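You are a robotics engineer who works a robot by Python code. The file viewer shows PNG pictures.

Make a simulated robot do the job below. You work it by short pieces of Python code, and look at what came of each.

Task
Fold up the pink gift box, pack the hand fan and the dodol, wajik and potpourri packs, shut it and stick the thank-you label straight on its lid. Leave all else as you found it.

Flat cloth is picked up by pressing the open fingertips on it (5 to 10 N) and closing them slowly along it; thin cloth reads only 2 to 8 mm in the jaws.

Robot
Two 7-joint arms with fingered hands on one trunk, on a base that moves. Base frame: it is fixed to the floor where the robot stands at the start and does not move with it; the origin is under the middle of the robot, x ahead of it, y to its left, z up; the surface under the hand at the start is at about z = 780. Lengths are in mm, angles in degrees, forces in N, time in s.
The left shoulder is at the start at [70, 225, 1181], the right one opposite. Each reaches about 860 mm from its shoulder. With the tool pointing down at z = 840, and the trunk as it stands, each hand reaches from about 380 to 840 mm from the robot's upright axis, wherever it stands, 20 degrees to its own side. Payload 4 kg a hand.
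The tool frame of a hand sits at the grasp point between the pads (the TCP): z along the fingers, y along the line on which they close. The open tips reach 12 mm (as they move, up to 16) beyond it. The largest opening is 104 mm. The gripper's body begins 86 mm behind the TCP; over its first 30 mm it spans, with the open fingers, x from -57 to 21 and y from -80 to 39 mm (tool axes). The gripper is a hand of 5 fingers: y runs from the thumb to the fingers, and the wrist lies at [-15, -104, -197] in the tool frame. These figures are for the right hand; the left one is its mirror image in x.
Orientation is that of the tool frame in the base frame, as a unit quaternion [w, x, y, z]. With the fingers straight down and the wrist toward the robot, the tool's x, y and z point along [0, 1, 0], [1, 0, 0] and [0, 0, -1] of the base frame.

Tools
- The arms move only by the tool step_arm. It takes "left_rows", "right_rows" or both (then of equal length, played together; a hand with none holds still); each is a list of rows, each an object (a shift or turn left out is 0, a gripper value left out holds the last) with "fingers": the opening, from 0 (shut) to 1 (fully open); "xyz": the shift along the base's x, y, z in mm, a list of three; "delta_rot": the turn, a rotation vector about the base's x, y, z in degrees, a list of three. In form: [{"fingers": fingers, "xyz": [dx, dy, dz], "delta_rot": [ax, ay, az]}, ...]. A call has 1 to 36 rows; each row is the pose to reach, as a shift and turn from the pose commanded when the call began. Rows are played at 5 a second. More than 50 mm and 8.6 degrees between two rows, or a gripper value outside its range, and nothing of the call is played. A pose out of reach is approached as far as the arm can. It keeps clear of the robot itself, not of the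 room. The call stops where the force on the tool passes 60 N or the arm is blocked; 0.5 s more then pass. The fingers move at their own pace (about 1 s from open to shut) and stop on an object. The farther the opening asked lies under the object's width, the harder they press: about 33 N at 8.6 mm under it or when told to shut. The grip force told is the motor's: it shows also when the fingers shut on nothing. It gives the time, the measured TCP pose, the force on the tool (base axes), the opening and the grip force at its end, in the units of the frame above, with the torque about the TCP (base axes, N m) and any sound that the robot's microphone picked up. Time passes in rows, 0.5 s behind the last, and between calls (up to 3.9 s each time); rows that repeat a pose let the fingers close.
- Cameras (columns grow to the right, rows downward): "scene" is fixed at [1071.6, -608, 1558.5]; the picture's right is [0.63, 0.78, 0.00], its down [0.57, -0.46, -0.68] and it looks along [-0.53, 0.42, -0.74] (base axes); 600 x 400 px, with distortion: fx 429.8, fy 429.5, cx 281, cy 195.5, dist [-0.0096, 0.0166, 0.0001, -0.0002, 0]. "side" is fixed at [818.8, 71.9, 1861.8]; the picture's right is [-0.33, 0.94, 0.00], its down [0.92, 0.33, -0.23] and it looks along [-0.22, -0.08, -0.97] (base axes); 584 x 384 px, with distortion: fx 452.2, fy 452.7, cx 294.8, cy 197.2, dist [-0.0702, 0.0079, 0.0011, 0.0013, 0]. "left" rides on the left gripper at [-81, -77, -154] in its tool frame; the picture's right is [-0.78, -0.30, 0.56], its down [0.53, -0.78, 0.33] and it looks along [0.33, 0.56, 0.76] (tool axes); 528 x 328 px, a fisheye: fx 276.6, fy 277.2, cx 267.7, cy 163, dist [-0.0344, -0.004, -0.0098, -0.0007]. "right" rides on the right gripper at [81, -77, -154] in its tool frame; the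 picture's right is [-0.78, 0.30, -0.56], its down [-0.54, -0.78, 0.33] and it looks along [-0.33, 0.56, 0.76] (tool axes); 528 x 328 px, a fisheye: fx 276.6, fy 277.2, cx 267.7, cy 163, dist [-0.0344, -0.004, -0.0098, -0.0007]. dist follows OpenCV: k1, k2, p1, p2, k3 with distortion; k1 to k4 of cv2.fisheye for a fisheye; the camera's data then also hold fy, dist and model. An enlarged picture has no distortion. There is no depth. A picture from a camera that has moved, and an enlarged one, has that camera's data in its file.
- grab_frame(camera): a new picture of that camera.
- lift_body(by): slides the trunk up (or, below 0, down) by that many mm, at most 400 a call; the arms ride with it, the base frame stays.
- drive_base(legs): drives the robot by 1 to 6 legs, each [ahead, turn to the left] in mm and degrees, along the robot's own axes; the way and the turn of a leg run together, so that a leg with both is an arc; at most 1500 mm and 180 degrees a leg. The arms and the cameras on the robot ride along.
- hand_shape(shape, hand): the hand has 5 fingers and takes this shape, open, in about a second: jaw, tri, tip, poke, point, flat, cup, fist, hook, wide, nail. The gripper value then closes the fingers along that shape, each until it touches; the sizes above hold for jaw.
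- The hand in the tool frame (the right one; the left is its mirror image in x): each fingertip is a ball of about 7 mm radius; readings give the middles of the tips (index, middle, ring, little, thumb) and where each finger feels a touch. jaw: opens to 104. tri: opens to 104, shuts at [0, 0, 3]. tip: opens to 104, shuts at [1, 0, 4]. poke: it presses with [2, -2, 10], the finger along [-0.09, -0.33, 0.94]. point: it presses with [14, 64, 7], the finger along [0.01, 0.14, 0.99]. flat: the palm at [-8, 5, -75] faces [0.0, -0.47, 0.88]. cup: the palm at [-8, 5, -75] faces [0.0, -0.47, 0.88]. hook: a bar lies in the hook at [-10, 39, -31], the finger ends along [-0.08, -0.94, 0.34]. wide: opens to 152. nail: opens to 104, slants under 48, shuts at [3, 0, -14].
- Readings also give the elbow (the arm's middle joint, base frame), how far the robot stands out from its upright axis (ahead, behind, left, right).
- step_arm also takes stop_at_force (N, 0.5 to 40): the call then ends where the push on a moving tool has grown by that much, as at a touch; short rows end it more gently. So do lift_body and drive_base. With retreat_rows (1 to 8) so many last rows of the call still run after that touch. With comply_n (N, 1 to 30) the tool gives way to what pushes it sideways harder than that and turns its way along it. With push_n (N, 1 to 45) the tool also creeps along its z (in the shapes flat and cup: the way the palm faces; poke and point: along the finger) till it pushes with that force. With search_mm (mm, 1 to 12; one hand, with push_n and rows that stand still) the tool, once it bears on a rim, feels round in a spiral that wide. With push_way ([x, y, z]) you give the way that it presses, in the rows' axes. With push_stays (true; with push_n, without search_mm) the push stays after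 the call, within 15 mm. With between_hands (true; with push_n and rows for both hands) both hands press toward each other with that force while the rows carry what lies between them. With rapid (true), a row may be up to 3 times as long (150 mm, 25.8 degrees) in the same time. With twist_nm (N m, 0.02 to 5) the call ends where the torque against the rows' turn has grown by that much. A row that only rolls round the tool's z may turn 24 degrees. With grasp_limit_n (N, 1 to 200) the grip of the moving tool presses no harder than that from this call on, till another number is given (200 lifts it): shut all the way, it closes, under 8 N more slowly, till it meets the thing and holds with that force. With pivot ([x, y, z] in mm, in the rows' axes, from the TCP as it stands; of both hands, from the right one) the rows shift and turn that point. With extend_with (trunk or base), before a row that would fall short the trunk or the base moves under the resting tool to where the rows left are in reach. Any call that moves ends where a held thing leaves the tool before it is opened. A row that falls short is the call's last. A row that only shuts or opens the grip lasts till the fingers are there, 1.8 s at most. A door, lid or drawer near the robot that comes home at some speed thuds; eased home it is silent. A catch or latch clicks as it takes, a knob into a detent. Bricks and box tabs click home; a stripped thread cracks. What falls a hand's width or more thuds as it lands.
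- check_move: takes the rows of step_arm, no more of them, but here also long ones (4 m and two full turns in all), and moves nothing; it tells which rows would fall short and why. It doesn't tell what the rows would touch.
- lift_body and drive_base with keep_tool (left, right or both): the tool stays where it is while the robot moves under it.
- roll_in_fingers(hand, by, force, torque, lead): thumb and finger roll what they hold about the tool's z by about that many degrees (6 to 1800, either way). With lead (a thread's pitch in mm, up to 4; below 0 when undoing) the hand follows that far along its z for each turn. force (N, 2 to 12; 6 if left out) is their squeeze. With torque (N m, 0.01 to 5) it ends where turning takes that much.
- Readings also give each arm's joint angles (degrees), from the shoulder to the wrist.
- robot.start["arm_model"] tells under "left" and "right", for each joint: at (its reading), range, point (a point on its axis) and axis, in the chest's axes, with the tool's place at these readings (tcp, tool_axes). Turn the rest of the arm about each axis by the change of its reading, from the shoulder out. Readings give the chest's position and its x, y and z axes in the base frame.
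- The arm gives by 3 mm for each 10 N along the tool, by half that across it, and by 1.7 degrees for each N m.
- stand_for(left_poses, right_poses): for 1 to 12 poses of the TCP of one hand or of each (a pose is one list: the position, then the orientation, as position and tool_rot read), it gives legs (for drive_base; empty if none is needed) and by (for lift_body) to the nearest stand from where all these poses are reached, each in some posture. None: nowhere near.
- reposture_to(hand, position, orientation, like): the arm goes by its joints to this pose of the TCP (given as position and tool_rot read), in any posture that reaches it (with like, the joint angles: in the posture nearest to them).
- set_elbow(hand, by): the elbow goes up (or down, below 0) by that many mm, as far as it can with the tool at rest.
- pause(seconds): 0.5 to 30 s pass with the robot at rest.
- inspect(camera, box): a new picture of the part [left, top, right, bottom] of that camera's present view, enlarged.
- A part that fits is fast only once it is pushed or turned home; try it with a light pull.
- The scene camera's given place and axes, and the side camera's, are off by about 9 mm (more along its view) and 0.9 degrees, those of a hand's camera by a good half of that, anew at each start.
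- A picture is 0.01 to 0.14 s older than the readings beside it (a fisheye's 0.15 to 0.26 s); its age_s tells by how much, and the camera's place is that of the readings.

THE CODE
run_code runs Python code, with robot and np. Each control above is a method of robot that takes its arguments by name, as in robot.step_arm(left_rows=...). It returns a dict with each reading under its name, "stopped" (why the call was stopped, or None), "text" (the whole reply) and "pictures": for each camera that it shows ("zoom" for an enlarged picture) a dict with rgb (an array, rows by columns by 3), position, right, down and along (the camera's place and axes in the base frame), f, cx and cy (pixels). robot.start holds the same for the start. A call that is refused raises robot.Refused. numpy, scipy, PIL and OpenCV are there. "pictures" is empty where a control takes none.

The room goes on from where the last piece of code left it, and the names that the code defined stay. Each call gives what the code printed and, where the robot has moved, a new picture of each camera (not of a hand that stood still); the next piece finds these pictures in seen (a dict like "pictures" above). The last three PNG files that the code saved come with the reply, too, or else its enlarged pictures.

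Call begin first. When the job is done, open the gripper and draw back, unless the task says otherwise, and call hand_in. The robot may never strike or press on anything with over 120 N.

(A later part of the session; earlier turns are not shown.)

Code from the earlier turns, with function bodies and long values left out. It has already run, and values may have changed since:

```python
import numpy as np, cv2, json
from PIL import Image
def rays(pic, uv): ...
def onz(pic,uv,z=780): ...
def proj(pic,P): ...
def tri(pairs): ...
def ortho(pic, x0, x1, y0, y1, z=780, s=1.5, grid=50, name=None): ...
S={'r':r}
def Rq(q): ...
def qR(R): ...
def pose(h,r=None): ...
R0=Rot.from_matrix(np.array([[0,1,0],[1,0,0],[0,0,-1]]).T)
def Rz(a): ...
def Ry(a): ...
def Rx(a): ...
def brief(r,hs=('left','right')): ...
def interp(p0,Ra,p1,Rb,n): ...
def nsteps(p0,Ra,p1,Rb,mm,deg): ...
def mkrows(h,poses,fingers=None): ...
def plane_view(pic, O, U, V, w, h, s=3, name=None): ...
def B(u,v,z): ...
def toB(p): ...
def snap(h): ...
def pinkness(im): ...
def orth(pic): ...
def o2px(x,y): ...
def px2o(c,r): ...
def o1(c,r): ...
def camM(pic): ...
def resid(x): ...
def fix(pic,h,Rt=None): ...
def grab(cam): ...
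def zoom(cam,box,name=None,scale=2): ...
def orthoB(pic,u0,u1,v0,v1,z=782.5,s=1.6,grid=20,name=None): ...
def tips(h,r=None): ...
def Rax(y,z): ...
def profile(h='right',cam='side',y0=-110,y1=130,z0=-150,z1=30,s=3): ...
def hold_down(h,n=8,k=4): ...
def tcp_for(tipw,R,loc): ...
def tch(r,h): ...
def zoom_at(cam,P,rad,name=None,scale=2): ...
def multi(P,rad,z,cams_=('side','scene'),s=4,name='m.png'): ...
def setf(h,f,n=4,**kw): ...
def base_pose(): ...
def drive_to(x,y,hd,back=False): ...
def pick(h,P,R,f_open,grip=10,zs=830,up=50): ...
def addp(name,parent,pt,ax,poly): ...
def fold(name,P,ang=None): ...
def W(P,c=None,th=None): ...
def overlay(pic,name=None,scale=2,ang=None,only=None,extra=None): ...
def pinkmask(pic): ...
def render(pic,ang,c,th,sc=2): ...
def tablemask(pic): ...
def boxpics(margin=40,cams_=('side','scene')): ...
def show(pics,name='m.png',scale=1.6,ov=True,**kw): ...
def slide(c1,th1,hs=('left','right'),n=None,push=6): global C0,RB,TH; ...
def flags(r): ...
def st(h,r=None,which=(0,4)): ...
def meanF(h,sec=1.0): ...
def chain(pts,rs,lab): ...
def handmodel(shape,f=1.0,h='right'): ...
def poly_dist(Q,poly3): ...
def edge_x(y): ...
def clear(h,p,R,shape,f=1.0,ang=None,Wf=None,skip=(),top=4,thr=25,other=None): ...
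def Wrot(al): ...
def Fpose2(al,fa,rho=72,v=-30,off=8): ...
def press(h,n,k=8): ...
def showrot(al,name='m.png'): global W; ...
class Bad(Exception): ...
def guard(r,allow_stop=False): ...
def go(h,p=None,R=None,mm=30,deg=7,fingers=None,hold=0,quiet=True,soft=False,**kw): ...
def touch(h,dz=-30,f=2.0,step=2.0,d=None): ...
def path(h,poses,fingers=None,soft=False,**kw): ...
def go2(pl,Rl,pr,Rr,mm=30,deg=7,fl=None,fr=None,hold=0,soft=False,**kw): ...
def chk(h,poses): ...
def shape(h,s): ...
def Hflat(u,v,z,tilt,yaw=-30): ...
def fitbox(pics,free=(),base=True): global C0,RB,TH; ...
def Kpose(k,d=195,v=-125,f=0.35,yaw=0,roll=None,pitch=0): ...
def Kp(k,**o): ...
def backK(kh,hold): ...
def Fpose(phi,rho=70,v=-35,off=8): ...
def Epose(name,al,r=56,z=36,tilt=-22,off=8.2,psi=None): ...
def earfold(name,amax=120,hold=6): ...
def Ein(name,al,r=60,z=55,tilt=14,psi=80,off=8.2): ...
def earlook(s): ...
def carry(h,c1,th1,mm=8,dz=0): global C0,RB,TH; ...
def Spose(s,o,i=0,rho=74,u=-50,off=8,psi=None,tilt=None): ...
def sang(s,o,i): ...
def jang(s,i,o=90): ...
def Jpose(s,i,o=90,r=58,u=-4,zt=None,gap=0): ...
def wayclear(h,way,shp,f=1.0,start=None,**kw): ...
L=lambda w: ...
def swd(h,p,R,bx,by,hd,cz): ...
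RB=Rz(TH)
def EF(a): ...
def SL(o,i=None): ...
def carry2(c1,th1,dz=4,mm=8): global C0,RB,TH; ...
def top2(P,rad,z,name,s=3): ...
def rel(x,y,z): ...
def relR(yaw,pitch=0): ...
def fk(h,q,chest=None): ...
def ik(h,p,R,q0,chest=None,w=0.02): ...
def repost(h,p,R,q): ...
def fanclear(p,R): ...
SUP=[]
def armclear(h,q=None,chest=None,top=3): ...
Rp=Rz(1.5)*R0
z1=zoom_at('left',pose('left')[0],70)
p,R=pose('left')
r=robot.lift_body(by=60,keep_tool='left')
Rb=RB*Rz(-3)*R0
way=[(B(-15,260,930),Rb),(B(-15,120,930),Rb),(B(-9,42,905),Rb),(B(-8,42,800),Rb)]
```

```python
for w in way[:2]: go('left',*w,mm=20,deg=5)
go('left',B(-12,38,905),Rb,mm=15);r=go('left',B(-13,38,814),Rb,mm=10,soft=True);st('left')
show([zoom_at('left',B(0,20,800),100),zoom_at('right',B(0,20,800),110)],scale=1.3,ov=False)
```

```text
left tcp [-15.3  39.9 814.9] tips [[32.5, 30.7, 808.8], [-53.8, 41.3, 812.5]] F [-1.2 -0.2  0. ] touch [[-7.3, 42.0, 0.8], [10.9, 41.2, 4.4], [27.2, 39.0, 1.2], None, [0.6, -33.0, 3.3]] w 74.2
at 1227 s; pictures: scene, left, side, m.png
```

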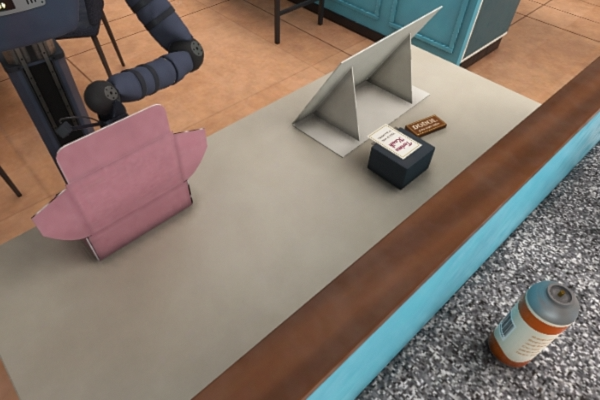

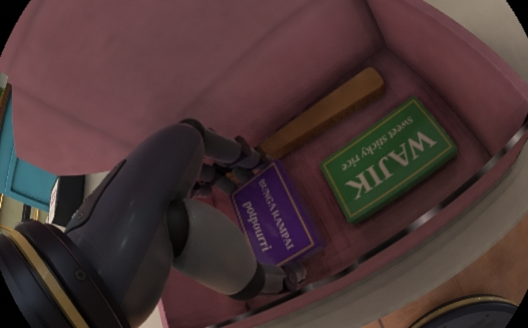

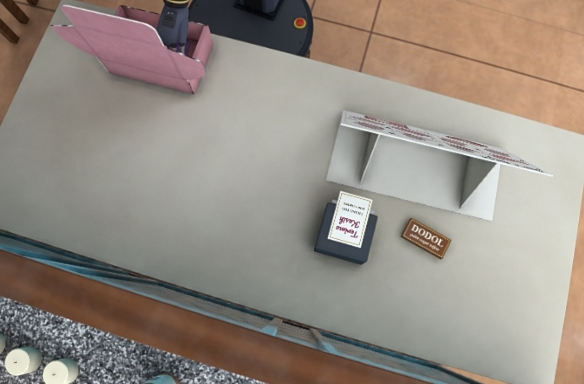

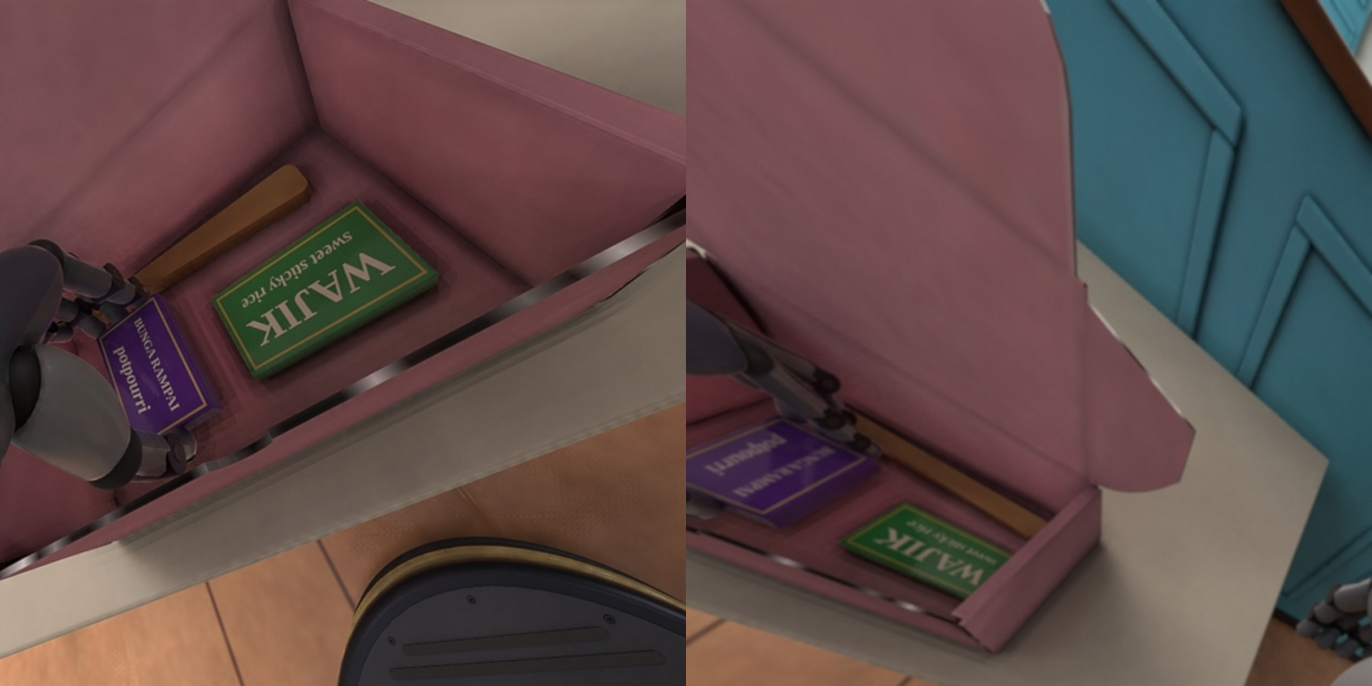

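```python
go('left',B(-13,36,807),Rb,mm=4)
touch('left',-16,1.5,1.0);st('left')
r=robot.step_arm(left_rows=[{'xyz':[0.5,0,1],'fingers':f} for f in(0.74,0.79,0.82,0.82)]);S['r']=r;st('left')
p,R=pose('left');go('left',p+[0,0,25],R,mm=6);go('left',B(-12,38,910),Rb,mm=15);go('left',B(-25,100,945),Rb,mm=20)
zl=zoom_at('left',B(0,0,790),120);Image.fromarray(orthoB(zl,-80,80,-125,125,z=796,s=3,grid=20)).save('m.png')
pics=boxpics()+[zl];fitbox(pics,free=['K','lid']);show(pics,'m1.png',scale=1.0)
```

```text
left tcp [-11.6  34.7 795.4] tips [[36.3, 26.2, 790.4], [-50.1, 36.3, 792.4]] F [-1.   0.1  0.1] touch [[-6.1, 41.6, 1.1], [9.9, 40.1, 4.0], [26.5, 39.0, 0.1], None, [1.3, -34.4, 3.2]] w 72.4 stopped in row 12 (left hand): the force on the tool changed 
left tcp [-10.1  34.8 797.1] tips [[39.3, 26.3, 793.0], [-60.4, 37.7, 794.1]] F [0.9 0.6 0.2] touch None w 84.4  
C0 [ 330.36 -466.96] TH 3.5 {'K': 88.4, 'lid': -1.1}
at 1236 s; pictures: scene, left, side, m.png, m1.png
```

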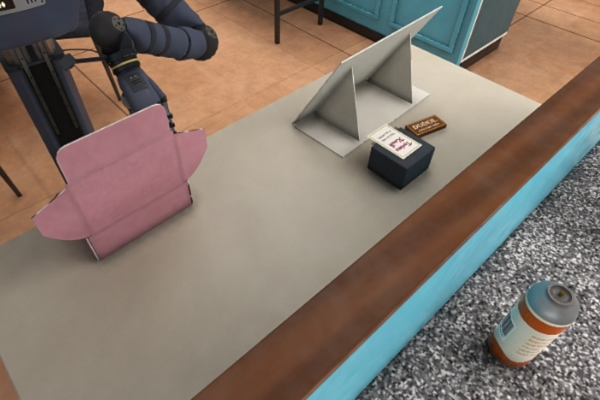

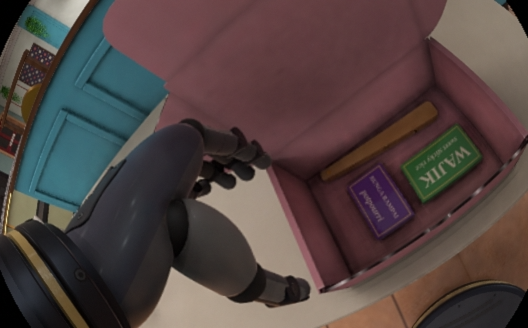

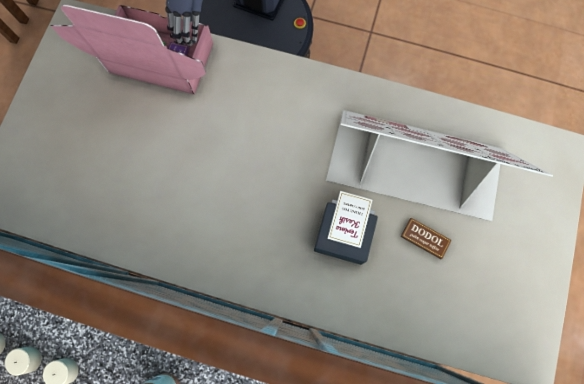

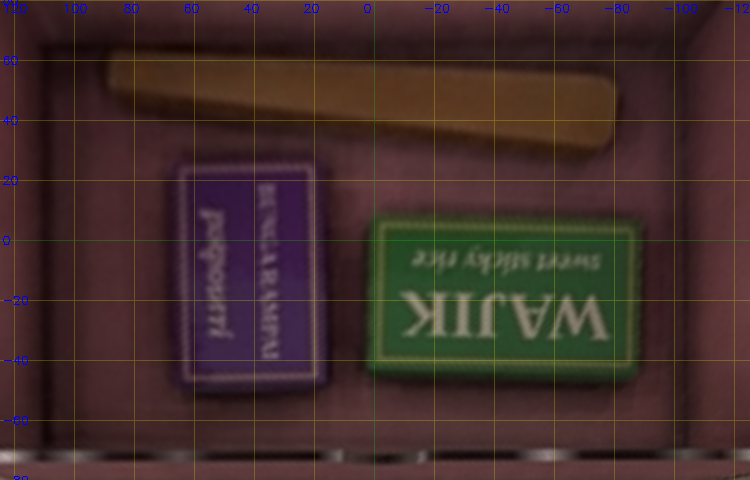

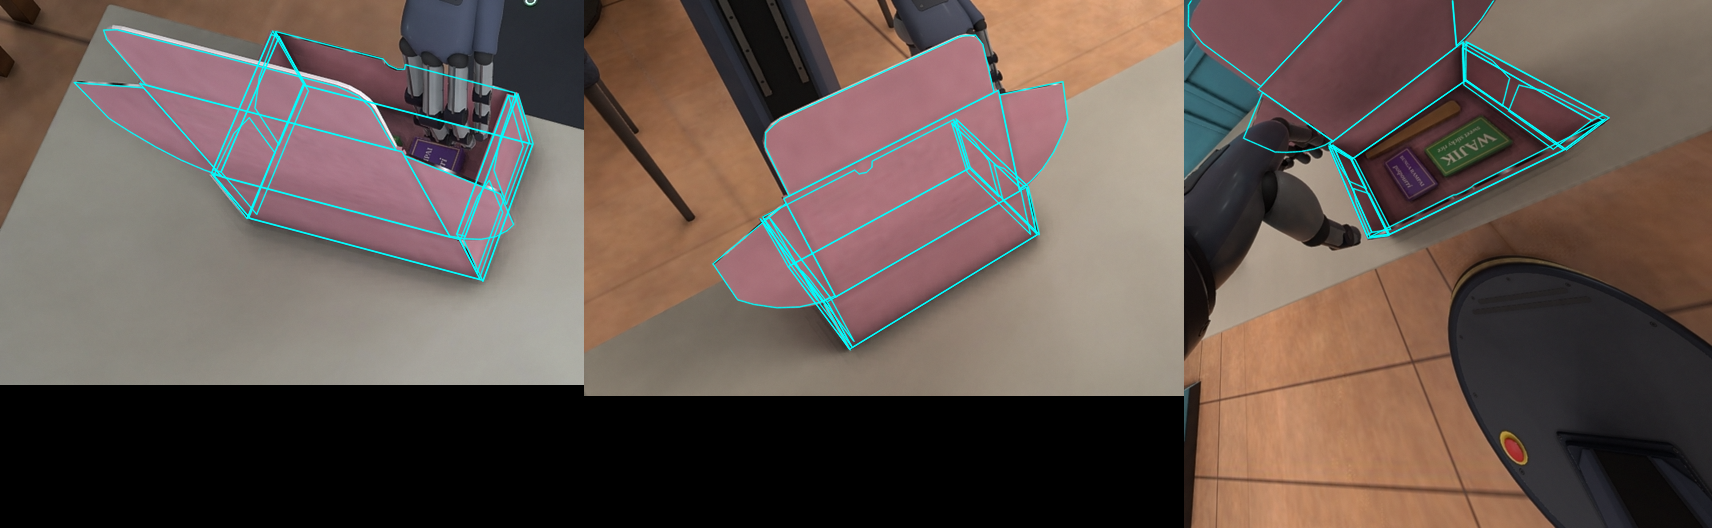

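```python
ps=grab('scene');print('stool',onz(ps,np.array([[275.,43],[322,27],[455,64],[330,20]]),0).round(0));print('chair',onz(ps,np.array([[121.,100],[124,66],[22,198]]),0).round(0))
pd=grab('side');print('side floor corners',onz(pd,np.array([[330.,0],[583,0],[583,120]]),0).round(0));print('table left',onz(pd,np.array([[583.,135],[583,200],[556,383]]),781).round(0))
zs=zoom('side',[310,90,570,290],'a.png');zc=zoom('scene',[270,0,480,200],'b.png')
```

```text
stool [[-1233.  1194.     0.]
 [-1199.  1626.     0.]
 [ -239.  1972.     0.]
 [-1245.  1753.     0.]]
chair [[-1279.    20.     0.]
 [-1631.   205.     0.]
 [ -822.  -708.     0.]]
side floor corners [[ -579.  -219.     0.]
 [-1031.   963.     0.]
 [ -382.  1066.     0.]]
table left [[165. 658. 781.]
 [340. 690. 781.]
 [792. 714. 781.]]
at 1236 s; pictures: a.png, b.png
```

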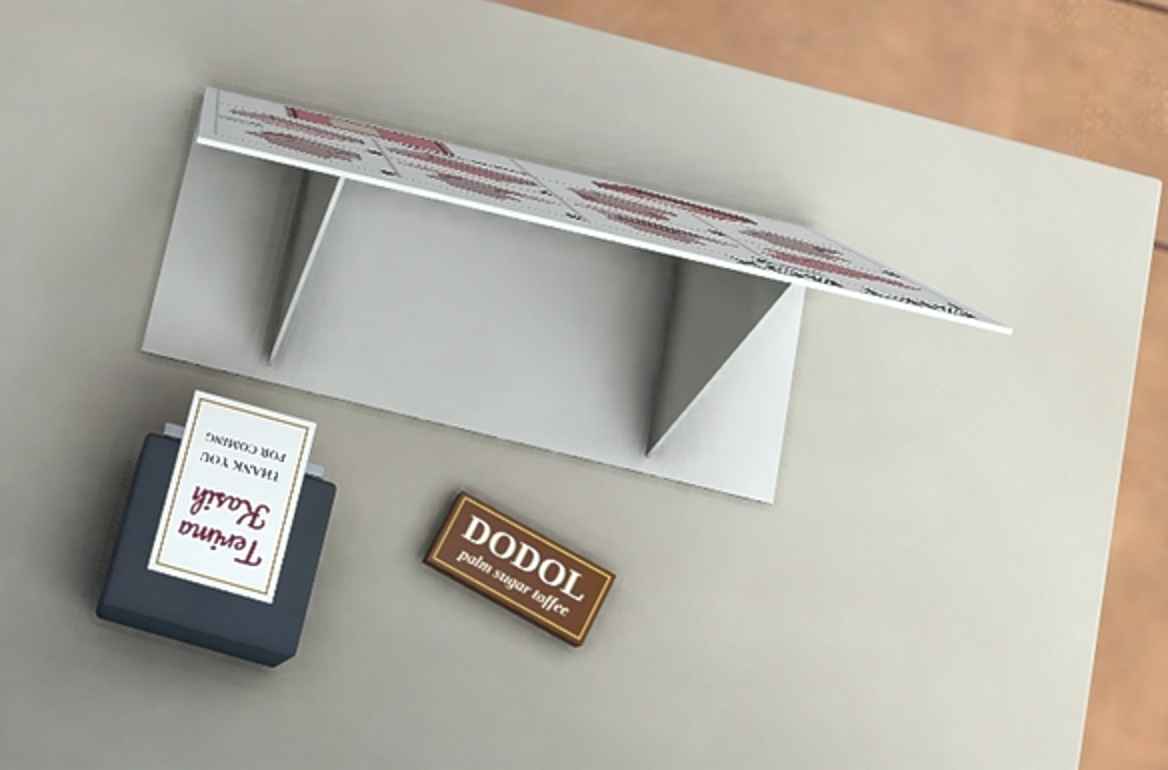

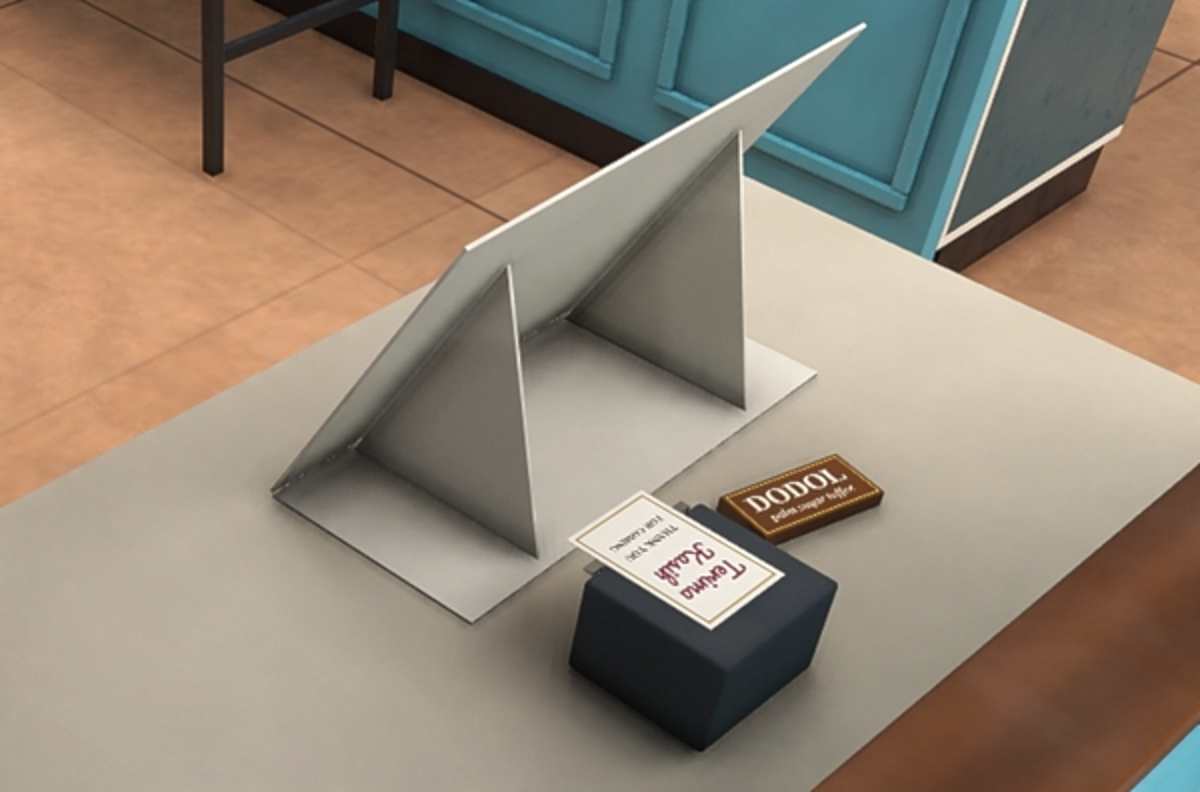

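```python
def tri2(pa,ua,pb,ub):
    A=np.zeros((3,3));b=np.zeros(3);ls=[]
    for pic,u in((pa,ua),(pb,ub)):
        d=rays(pic,np.array([u],float))[0];d=d/np.linalg.norm(d);o=np.array(pic['position']);M=np.eye(3)-np.outer(d,d);A+=M;b+=M@o;ls.append((M,o))
    X=np.linalg.solve(A,b);return X.round(1),round(float(np.linalg.norm(ls[0][0]@(X-ls[0][1]))*2),1)
h=lambda p:(np.array(p)-.5)/2
pts={'lab_nr':((196,390),(568,540)),'lab_nl':((317,422),(641,491)),'lab_fl':((272,604),(784,574)),'lab_fr':((148,569),(712,630)),
'sup1':((271,364),(538,558)),'sup2':((649,457),(745,409)),'base_r':((141,351),(471,624)),'base_l':((773,503),(818,372)),'top_r':((197,140),(468,249)),'top_l':((1012,331),(865,26)),
'dod_fl':((577,643),(882,491)),'dod_nl':((616,576),(835,454)),'dod_nr':((461,490),(719,497)),'dod_fr':((423,559),(766,536)),'disp_fr':((98,600),(722,672)),'disp_fl':((293,655),(836,583)),'disp_nl':((335,485),(697,505)),'disp_nr':((147,435),(586,588))}
T={}
for k,(a,b) in pts.items(): T[k]=tri2(zs,h(a),zc,h(b));print(k,T[k])
print('sup tops',[ (lambda d,o,y:(o+d*(y-o[1])/d[1]).round(0))(rays(zc,np.array([h(u)]))[0],np.array(zc['position']),y) for u,y in(((509,265),T['sup1'][0][1]-5),((741,131),T['sup2'][0][1]-5))])
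```

```text
lab_nr (array([542.6,  97.6, 854. ]), 1.0)
lab_nl (array([536.9, 174. , 852.4]), 1.1)
lab_fl (array([651.9, 180.5, 853.2]), 1.3)
lab_fr (array([657. , 104.2, 853.7]), 0.0)
sup1 (array([488.5, 140.6, 779.8]), 0.4)
sup2 (array([466.1, 393. , 779.6]), 0.9)
base_r (array([508. ,  56.3, 779.4]), 0.3)
base_l (array([469.6, 477.4, 779.2]), 0.2)
top_r (array([ 468. ,   53.2, 1044.1]), 1.0)
top_l (array([ 428.1,  474.9, 1040.7]), 1.1)
dod_fl (array([602. , 376.3, 791.6]), 0.6)
dod_nl (array([551.4, 389.7, 788.3]), 1.2)
dod_nr (array([531.4, 280.7, 790.4]), 0.0)
dod_fr (array([582.9, 269.3, 793.3]), 0.8)
disp_fr (array([684.2,  81.8, 852.2]), 0.3)
disp_fl (array([676.5, 201.6, 850.9]), 1.1)
disp_nl (array([569. , 195.7, 848.9]), 1.4)
disp_nr (array([578. ,  78. , 848.1]), 0.8)
sup tops [array([430., 136., 985.]), array([408., 388., 984.])]
at 1236 s; pictures: none, as the robot has not moved
```

```python
CARD=np.array([[313,42,783],[468,48,1043],[428,477,1043],[273,470,783.]])
SUP[:]=[np.array([[305,130,783],[489,141,783],[430,136,985.]]),np.array([[283,380,783],[466,393,783],[408,388,985.]])]
go('left',B(-25,250,960),Rz(-10)*R0,mm=25)
r=robot.drive_base(legs=[[-120,0]]);S['r']=r
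r=robot.lift_body(by=170);S['r']=r;brief(r)
drive_to(-215,465,-20)
brief(S['r'])
```

```text
t 1242.3 stopped=None
 left p=[167.5, -211.5, 1127.7] q=[0.002, 0.766, 0.642, -0.001] F=[0.1, 0.1, 0.1] M=[-0.01, 0.01, 0.01] w=84.4 gf=0.0
   j=[15.5, 63.4, -22.3, 134.2, 43.0, -76.6, 43.2] el=[-126.8, 55.1, 1259.5]
 right p=[176.3, -785.3, 1149.7] q=[-0.002, 0.714, 0.7, -0.001] F=[-0.5, -0.5, 0.1] M=[0.0, -0.02, 0.0] w=62.1 gf=0.2
   j=[19.8, 58.6, -16.6, 126.3, 45.8, -82.3, 37.3] el=[-165.5, -964.3, 1242.2]
[[   0.    88.8]
 [ 922.6    0. ]
 [   0.  -105.7]]
None (array([-200.3,  466. ]), np.float64(-25.88088614145546)) [-200.3, 466.0, 1400.0]
t 1255.7 stopped=None
 left p=[311.7, 516.0, 1128.2] q=[0.0, 0.878, 0.479, -0.002] F=[0.0, -0.1, 0.2] M=[-0.02, -0.02, 0.01] w=84.4 gf=0.1
   j=[15.4, 63.5, -22.2, 134.3, 43.0, -76.6, 43.2] el=[144.5, 873.9, 1257.8]
 right p=[99.3, -16.1, 1150.7] q=[-0.001, 0.838, 0.546, 0.001] F=[0.4, 0.7, 0.6] M=[-0.05, 0.02, 0.01] w=62.1 gf=0.1
   j=[19.8, 58.7, -16.6, 126.3, 45.8, -82.3, 37.3] el=[-287.4, -50.6, 1239.6]
at 1256 s; pictures: scene, right, left, side
```

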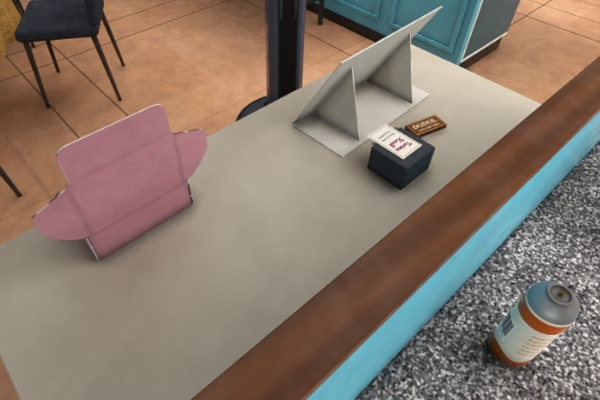

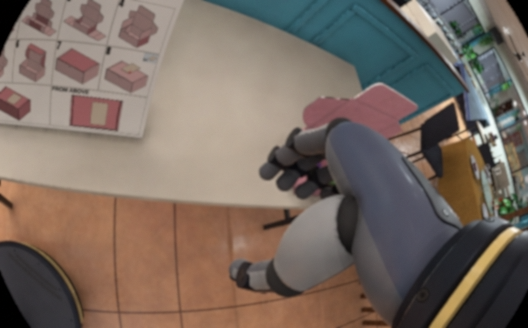

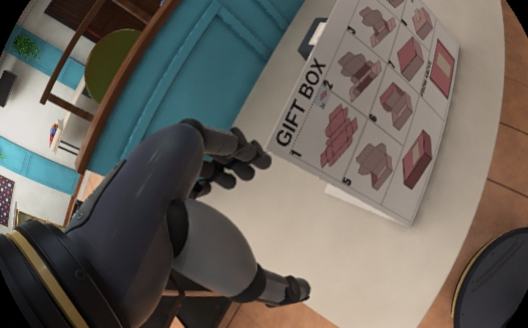

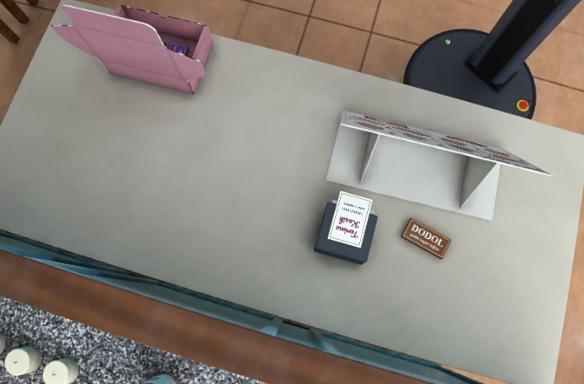

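```python
cc=CARD.mean(0)
zl=zoom_at('left',cc,190,'a.png');zr=zoom_at('right',cc+[-40,-80,-70],110,'b.png')
```

```text
at 1256 s; pictures: a.png, b.png
```

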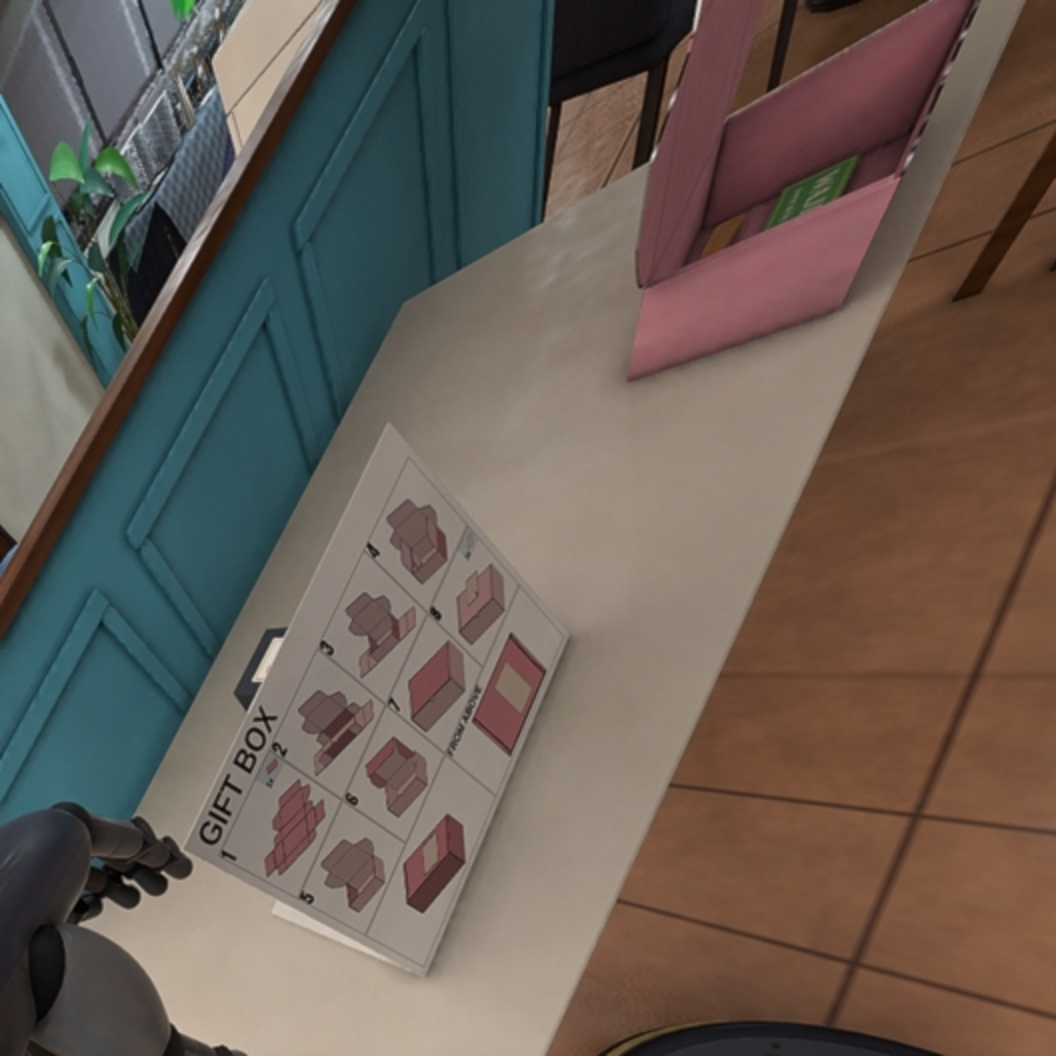

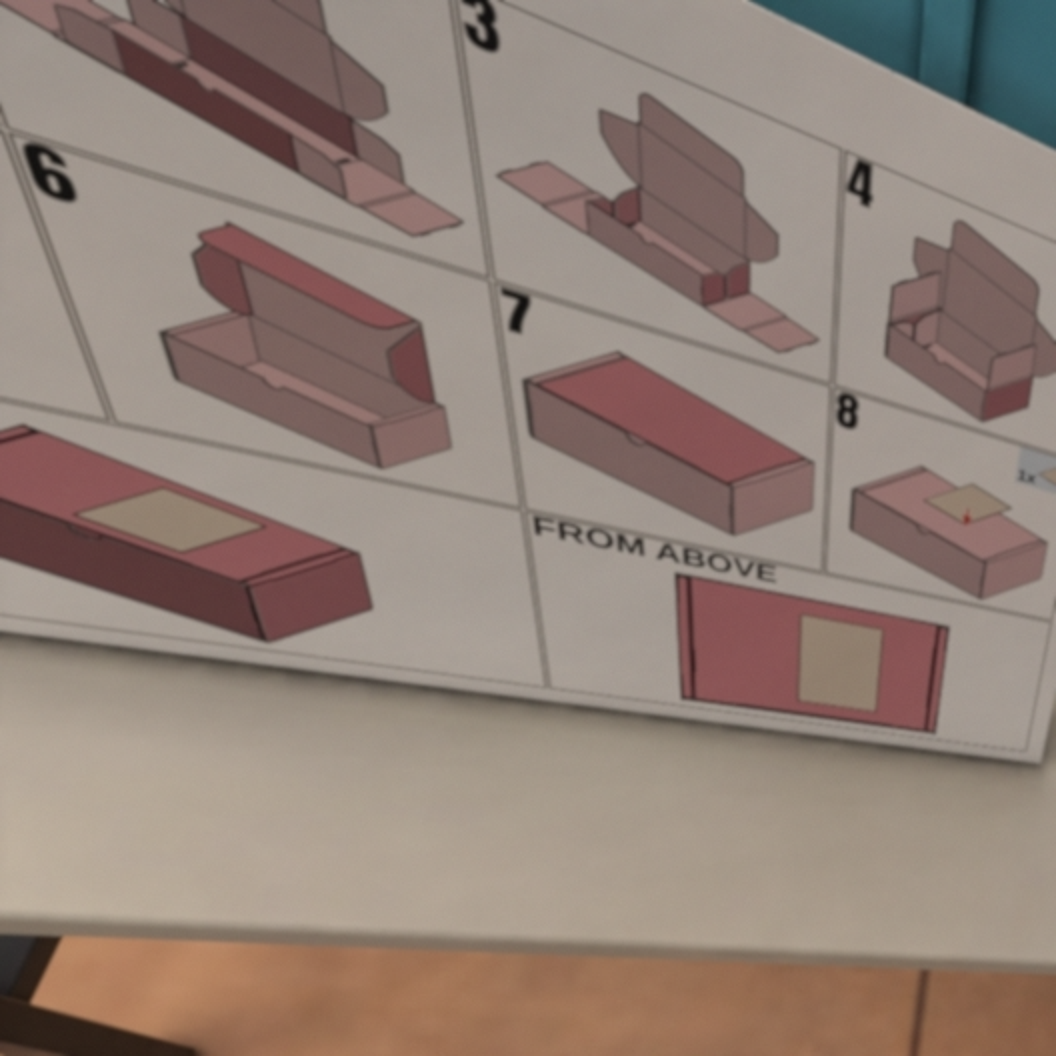

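```python
Hm=cv2.getPerspectiveTransform(np.float32([(677,575),(948,627),(935,732),(683,698)]),np.float32([(78,123),(78,-123),(-78,-123),(-78,123)]))
lab=cv2.perspectiveTransform(np.float32([[(801,615),(882,630),(876,712),(799,701)]]),Hm)[0];print(lab.round(1),lab.mean(0))
Pd=np.array([567,329,792.]);Rd=Rz(-101)*R0
def obsclear(h,p,R,shp,f,top=3):
    P,Rr,lab=handmodel(shp,f,h);Q=np.array(p)+R.apply(P);out=[]
    obs={'card':CARD,'sup0':SUP[0],'sup1':SUP[1],'plate':np.array([[313,42,782],[508,56,782],[470,477,782],[273,470,782.]])}
    for k,poly in obs.items():
        d=poly_dist(Q,poly)-Rr;out.append((int(d.min()),k,lab[d.argmin()]))
    q=Rz(-3.5).apply(Q-[627,139,816]);d=np.linalg.norm(np.maximum(np.abs(q)-[56,61,36],0),axis=1)-Rr;out.append((int(d.min()),'disp',lab[d.argmin()]))
    return sorted(out)[:top]
print(obsclear('left',Pd,Rd,'jaw',1.0))
for bx,by,hd,cz in((-50,393,-25.9,1170),(-20,380,-25.9,1170),(-50,393,-25.9,1230),(-20,380,-25.9,1230)):
    ch=(np.array([bx,by,cz*1.]),Rz(hd).as_matrix())
    q,e,pts=ik('left',Pd,Rd,np.array([50,30,-45,60,80,-75,-60.]),ch);print(q.round(0),round(e,1),pts[3].round(0),armclear('left',q,ch),swd('left',Pd,Rd,bx,by,hd,cz))
pic=grab('left');Image.fromarray(cv2.resize(pic['rgb'],None,fx=2,fy=2)).save('a.png')
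pr=grab('right');print(onz(pr,np.array([[10.,203]]),0),onz(pr,np.array([[265.,227]]),0))
```

```text
[[ 57.4  18.2]
 [ 57.3 -58. ]
 [-59.9 -58.7]
 [-59.7  17.7]] [ -1.19 -20.18]
[(54, 'plate', 'ixT'), (57, 'disp', 'ri2'), (66, 'sup1', 'camT')]
[ 45.  36. -42.  72.  83. -73. -59.] 0.0 [374. 640. 984.] [(50, 'card', 'fore'), (108, 'card', 'upper'), (110, 'sup1', 'fore')] 540
[ 40.  40. -41.  82.  82. -71. -55.] 0.0 [390. 656. 980.] [(62, 'card', 'fore'), (115, 'card', 'upper'), (117, 'sup1', 'fore')] 509
[ 42.  32. -43.  64.  82. -68. -66.] 0.0 [ 364.  626. 1026.] [(32, 'card', 'fore'), (100, 'card', 'upper'), (107, 'sup1', 'fore')] 563
[ 37.  37. -43.  74.  82. -66. -62.] 0.0 [ 380.  644. 1021.] [(46, 'card', 'fore'), (113, 'card', 'upper'), (115, 'sup1', 'fore')] 534
[[233.23 625.3    0.  ]] [[ 297.55 -779.27    0.  ]]
at 1256 s; pictures: a.png
```

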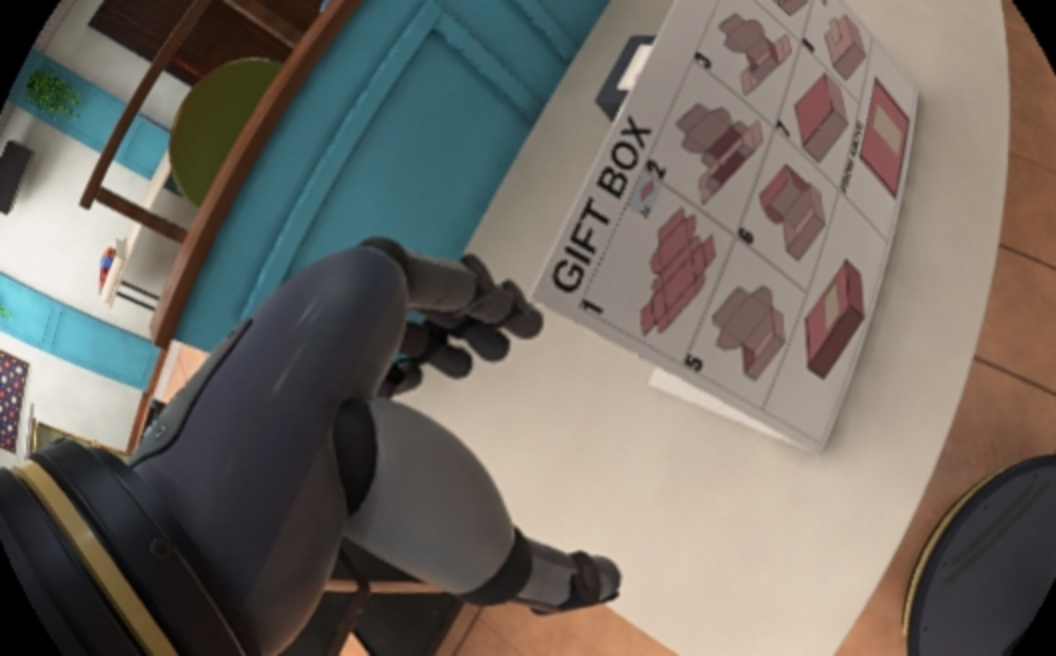

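```python
go('left',[400,640,1110],Rz(-75)*R0,mm=25);brief(S['r'],('left',))
r=robot.drive_base(legs=[[198,0]]);S['r']=r;print(r['stopped'],base_pose());print(armclear('left'),armclear('right'))
for k in range(2):
    r=robot.lift_body(by=-110);S['r']=r;print(armclear('left'),obsclear('left',*pose('left'),'jaw',1.0),obsclear('right',*pose('right'),'jaw',0.6))
brief(r)
```

```text
t 1257.6 stopped=None
 left p=[401.5, 641.4, 1108.3] q=[0.004, 0.991, 0.132, 0.0] F=[0.6, -0.1, -0.2] M=[0.01, 0.01, -0.01] w=84.4 gf=0.1
   j=[8.1, 77.7, -13.6, 97.6, 103.6, -58.5, -47.0] el=[126.2, 912.1, 1327.0]
  * left joints allow a turn about the tool's z of: [140.0, -190.0]
None (array([-21.7, 378.6]), np.float64(-25.691215423676688))
[(300, 'card', 'fore'), (380, 'card', 'upper'), (401, 'sup1', 'fore')] [(390, 'card', 'fore'), (406, 'tuck', 'fore'), (425, 'dL', 'fore')]
[(228, 'card', 'fore'), (308, 'card', 'upper'), (332, 'sup1', 'fore')] [(149, 'card', 'ix0'), (201, 'sup1', 'ixT'), (238, 'plate', 'ixT')] [(195, 'card', 'ixT'), (268, 'sup0', 'ixT'), (287, 'plate', 'thT')]
[(186, 'card', 'fore'), (255, 'card', 'upper'), (284, 'sup1', 'fore')] [(125, 'card', 'camT'), (152, 'plate', 'ixT'), (175, 'sup1', 'ixT')] [(163, 'card', 'ixT'), (198, 'plate', 'thT'), (233, 'sup0', 'camT')]
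t 1263.6 stopped=None
 left p=[579.3, 557.6, 889.1] q=[0.003, 0.991, 0.133, 0.0] F=[0.2, -0.1, 0.5] M=[0.0, 0.0, 0.01] w=84.4 gf=0.1
   j=[8.5, 77.6, -14.0, 97.6, 103.4, -58.6, -46.8] el=[303.8, 829.4, 1111.1]
 right p=[277.7, -101.1, 929.4] q=[-0.002, 0.837, 0.547, -0.001] F=[-0.3, 0.6, 0.5] M=[-0.02, 0.0, -0.01] w=62.1 gf=0.0
   j=[19.7, 58.8, -16.7, 126.3, 45.8, -82.1, 37.4] el=[-108.7, -138.3, 1023.3]
at 1264 s; pictures: scene, right, left, side
```

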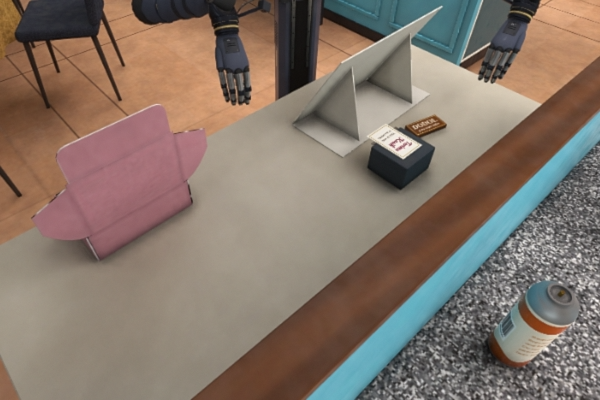

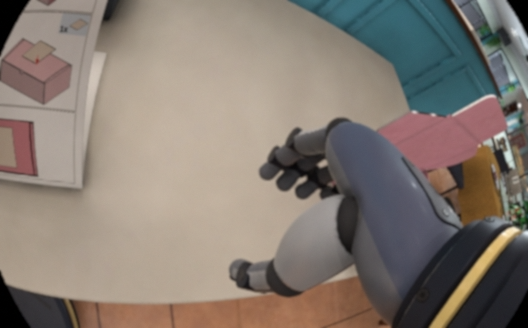

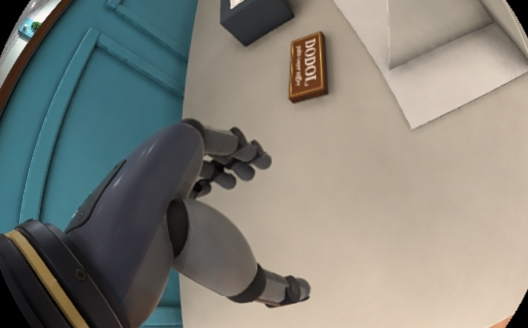

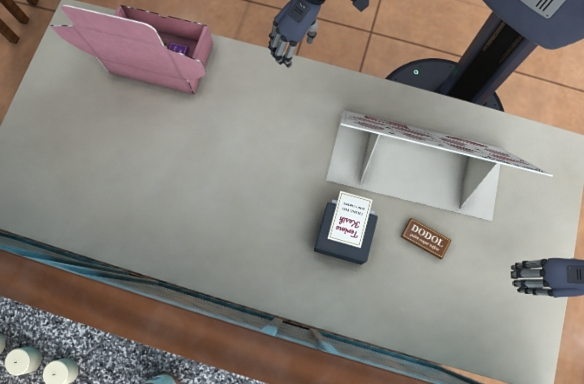

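```python
r=robot.set_elbow(hand='left',by=-70);S['r']=r
shape('left','wide')
for f in(1.0,0.86,0.72):
    r=setf('left',f,4);print(f,r['left_grip_width'],r['left_fingertips'])
setf('left',0.87,4)
for w in([590,480,870],[585,400,855],[570,335,850]):
    go('left',w,Rd,mm=20);print(w,S['r']['left_elbow'],armclear('left'),obsclear('left',*pose('left'),'jaw',1.0))
    if armclear('left')[0][0]<30: break
zl=zoom_at('left',[567,329,791],85);Image.fromarray(ortho(zl,490,650,250,410,z=792,s=4,grid=20)).save('m.png')
```

```text
1.0 151.5 [[-5.3, 83.0, -14.2], [10.9, 83.7, -13.4], [28.1, 82.5, -16.7], [44.9, 76.6, -37.0], [0.1, -82.7, -15.1]]
0.86 131.6 [[-6.1, 71.0, -5.1], [10.8, 72.6, -5.6], [27.6, 72.6, -7.9], [43.3, 69.5, -29.2], [-0.2, -73.5, -5.6]]
0.72 108.6 [[-5.7, 61.4, 2.0], [11.3, 61.5, 3.5], [27.8, 63.0, -1.5], [43.0, 60.6, -20.8], [0.4, -61.7, 0.1]]
[590, 480, 870] [360.4, 725.3, 1008.1] [(138, 'card', 'fore'), (178, 'card', 'upper'), (232, 'sup1', 'fore')] [(117, 'card', 'camT'), (122, 'plate', 'ixT'), (123, 'sup1', 'ixT')]
[585, 400, 855] [377.2, 678.9, 986.3] [(85, 'card', 'fore'), (140, 'card', 'upper'), (172, 'sup1', 'fore')] [(73, 'card', 'camT'), (103, 'plate', 'ixT'), (119, 'sup1', 'ixT')]
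[570, 335, 850] [380.0, 643.8, 978.8] [(47, 'card', 'fore'), (105, 'card', 'upper'), (124, 'sup1', 'fore')] [(55, 'card', 'camT'), (64, 'disp', 'ri2'), (85, 'plate', 'ixT')]
at 1275 s; pictures: scene, left, side, m.png
```

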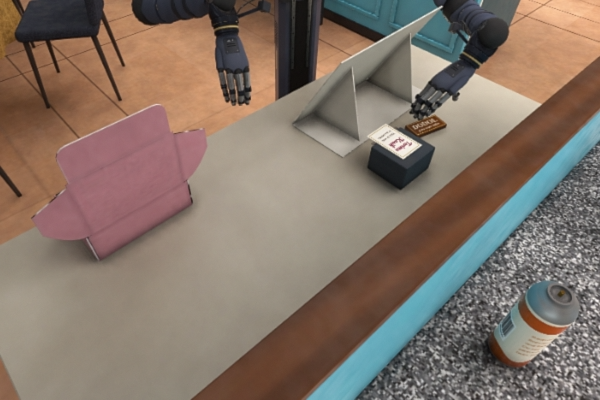

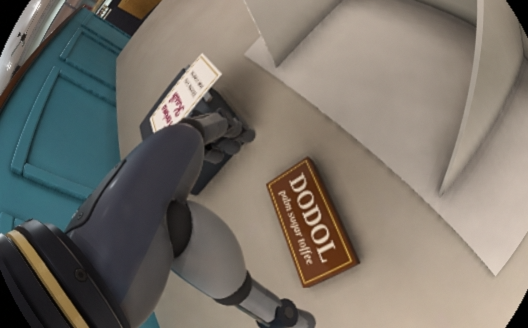

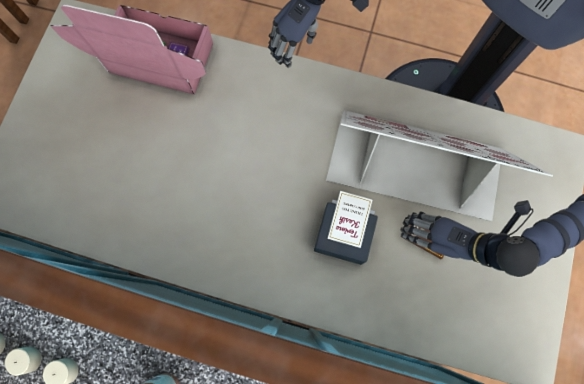

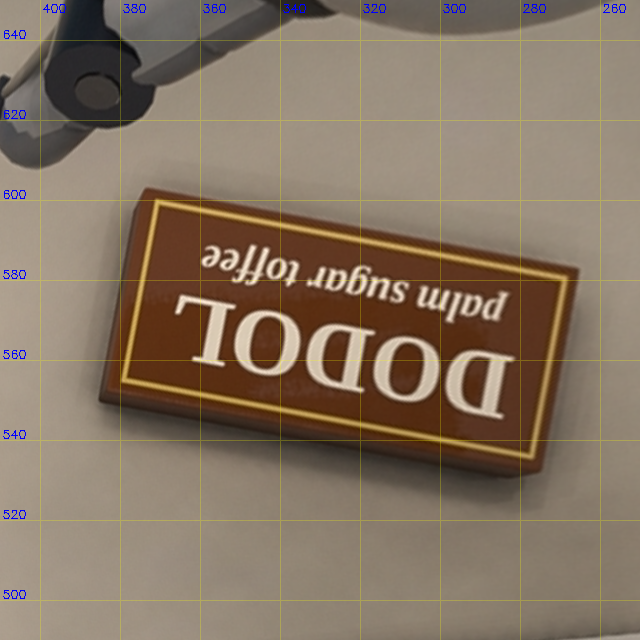

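```python
Pd=np.array([567,326.5,0.])+Rd.apply([-4,0,0])
go('left',Pd+[0,0,815],Rd,mm=10);r=go('left',Pd+[0,0,792],Rd,mm=4,stop_at_force=2,soft=True);st('left')
touch('left',-16,2,1.0);st('left');print(pose('left')[0],tips('left')[:,2].round(1),armclear('left'))
zl=zoom_at('left',[567,329,791],85,'a.png')
```

```text
left tcp [281.6 780.3 791.7] tips [[258.2, 710.9, 797.1], [299.5, 850.7, 799.3]] F [ 0.8 -0.5 -0.3] touch None w 132.6  
left tcp [279.7 781.  781.8] tips [[256.4, 711.7, 787.3], [297.6, 851.5, 789.3]] F [-0.9  0.2  0.3] touch [None, [9.5, 77.1, 1.9], None, None, None] w 132.7 stopped in row 12 (left hand): the force on the tool changed 
[562.6 329.5 781.8] [787.3 786.4 790.6 809.9 789.3] [(52, 'card', 'fore'), (100, 'card', 'upper'), (103, 'sup1', 'fore')]
at 1281 s; pictures: scene, left, side, a.png
```

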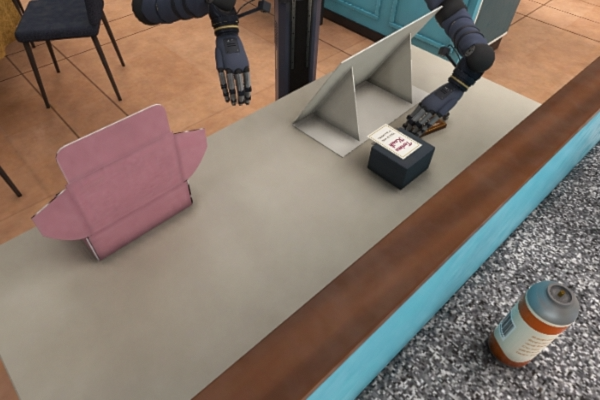

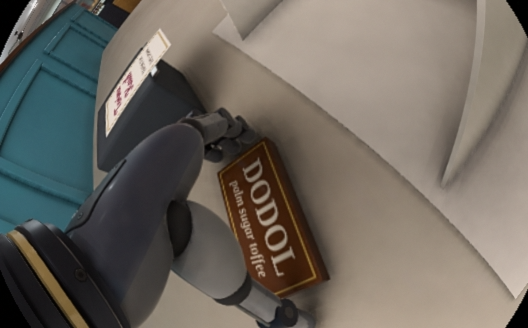

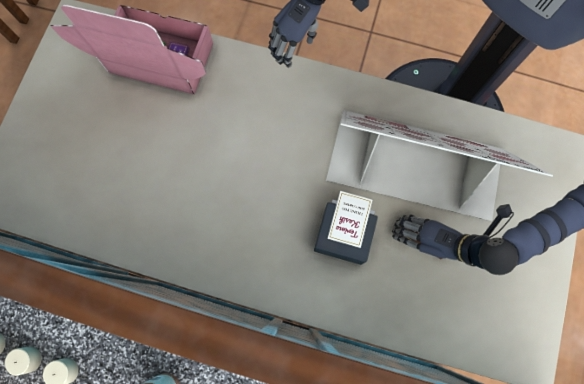

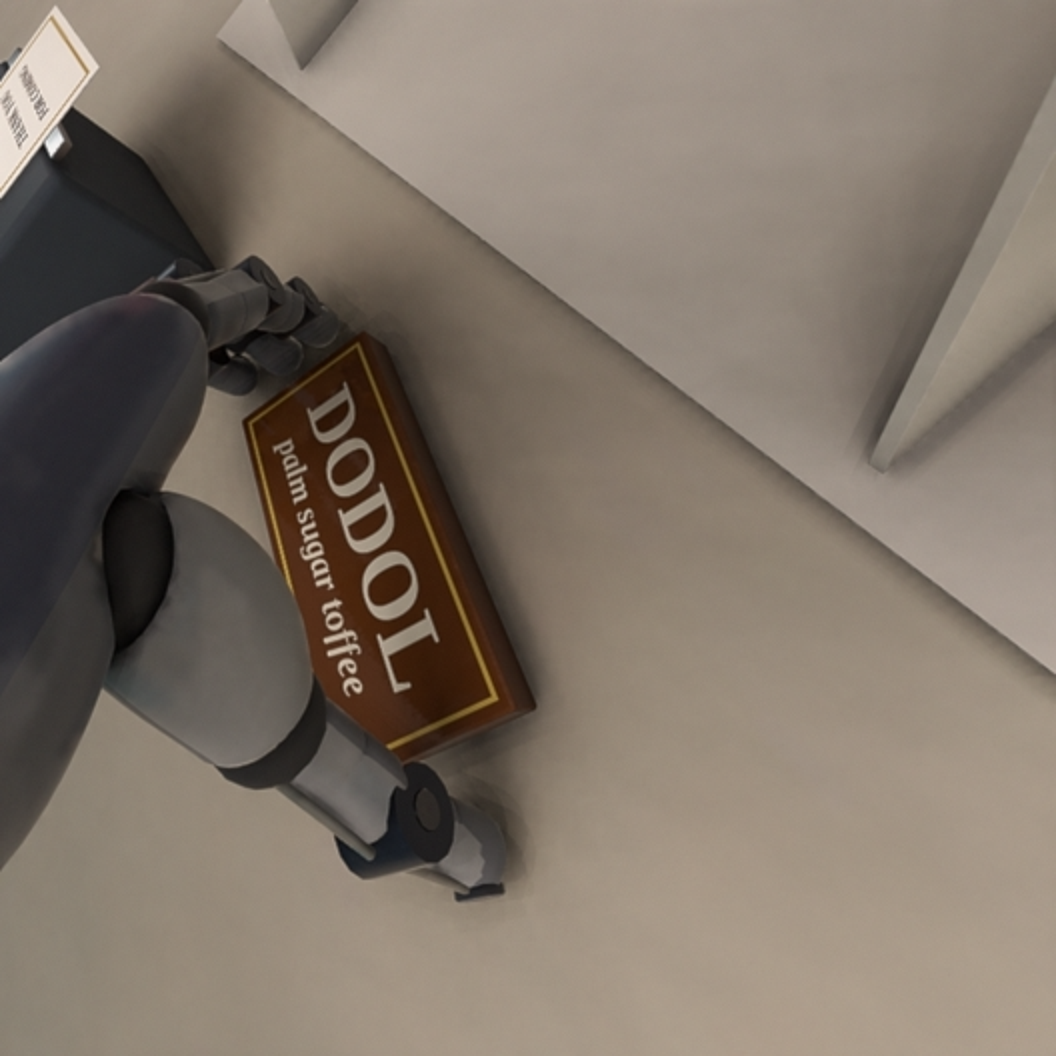

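```python
rows=[{'xyz':[0,0,z],'fingers':f} for z,f in((3,0.87),(5,0.83),(7,0.79),(8,0.75),(8.3,0.71),(8.3,0.66),(8.3,0.6),(8.3,0.6),(8.3,0.6))]
r=robot.step_arm(left_rows=rows,grasp_limit_n=10);S['r']=r;st('left');print(tips('left')[:,2].round(1),r['left_gripper_force'])
p,R=pose('left');go('left',p+[0,0,8],R,mm=2,soft=True);st('left');print(meanF('left',1.5));st('left')
zl=zoom_at('left',[567,329,791],85,'a.png');zoom_at('scene',[567,329,795],80,'b.png')
```

```text
left tcp [280.3 779.9 791.8] tips [[259.2, 722.2, 788.6], [295.5, 839.0, 791.4]] F [-0.8  0.4  2.6] touch [[-6.7, 53.3, -0.6], [10.2, 54.4, 3.4], [28.2, 53.8, -0.8], None, [1.0, -55.7, -0.6]] w 99.0  
[788.6 788.8 790.9 809.3 791.4] 9.9
left tcp [281.3 779.  796.3] tips [[260.0, 721.4, 793.8], [296.6, 838.1, 795.9]] F [-0.6 -0.2 -0.6] touch [[-6.4, 54.3, -0.2], [11.5, 54.0, 3.2], [28.5, 54.8, 0.3], None, [-0.5, -56.4, 0.2]] w 99.4  
[ 0.11  0.03 -0.68]
left tcp [281.3 778.9 796.4] tips [[259.9, 721.3, 793.9], [296.5, 838.0, 796.0]] F [ 0.1 -0.7 -0.4] touch [[-5.1, 53.7, -0.7], [11.1, 54.0, 3.2], [28.3, 54.6, 0.0], None, [-0.1, -56.5, 0.2]] w 99.4
at 1286 s; pictures: scene, left, side, a.png, b.png
```

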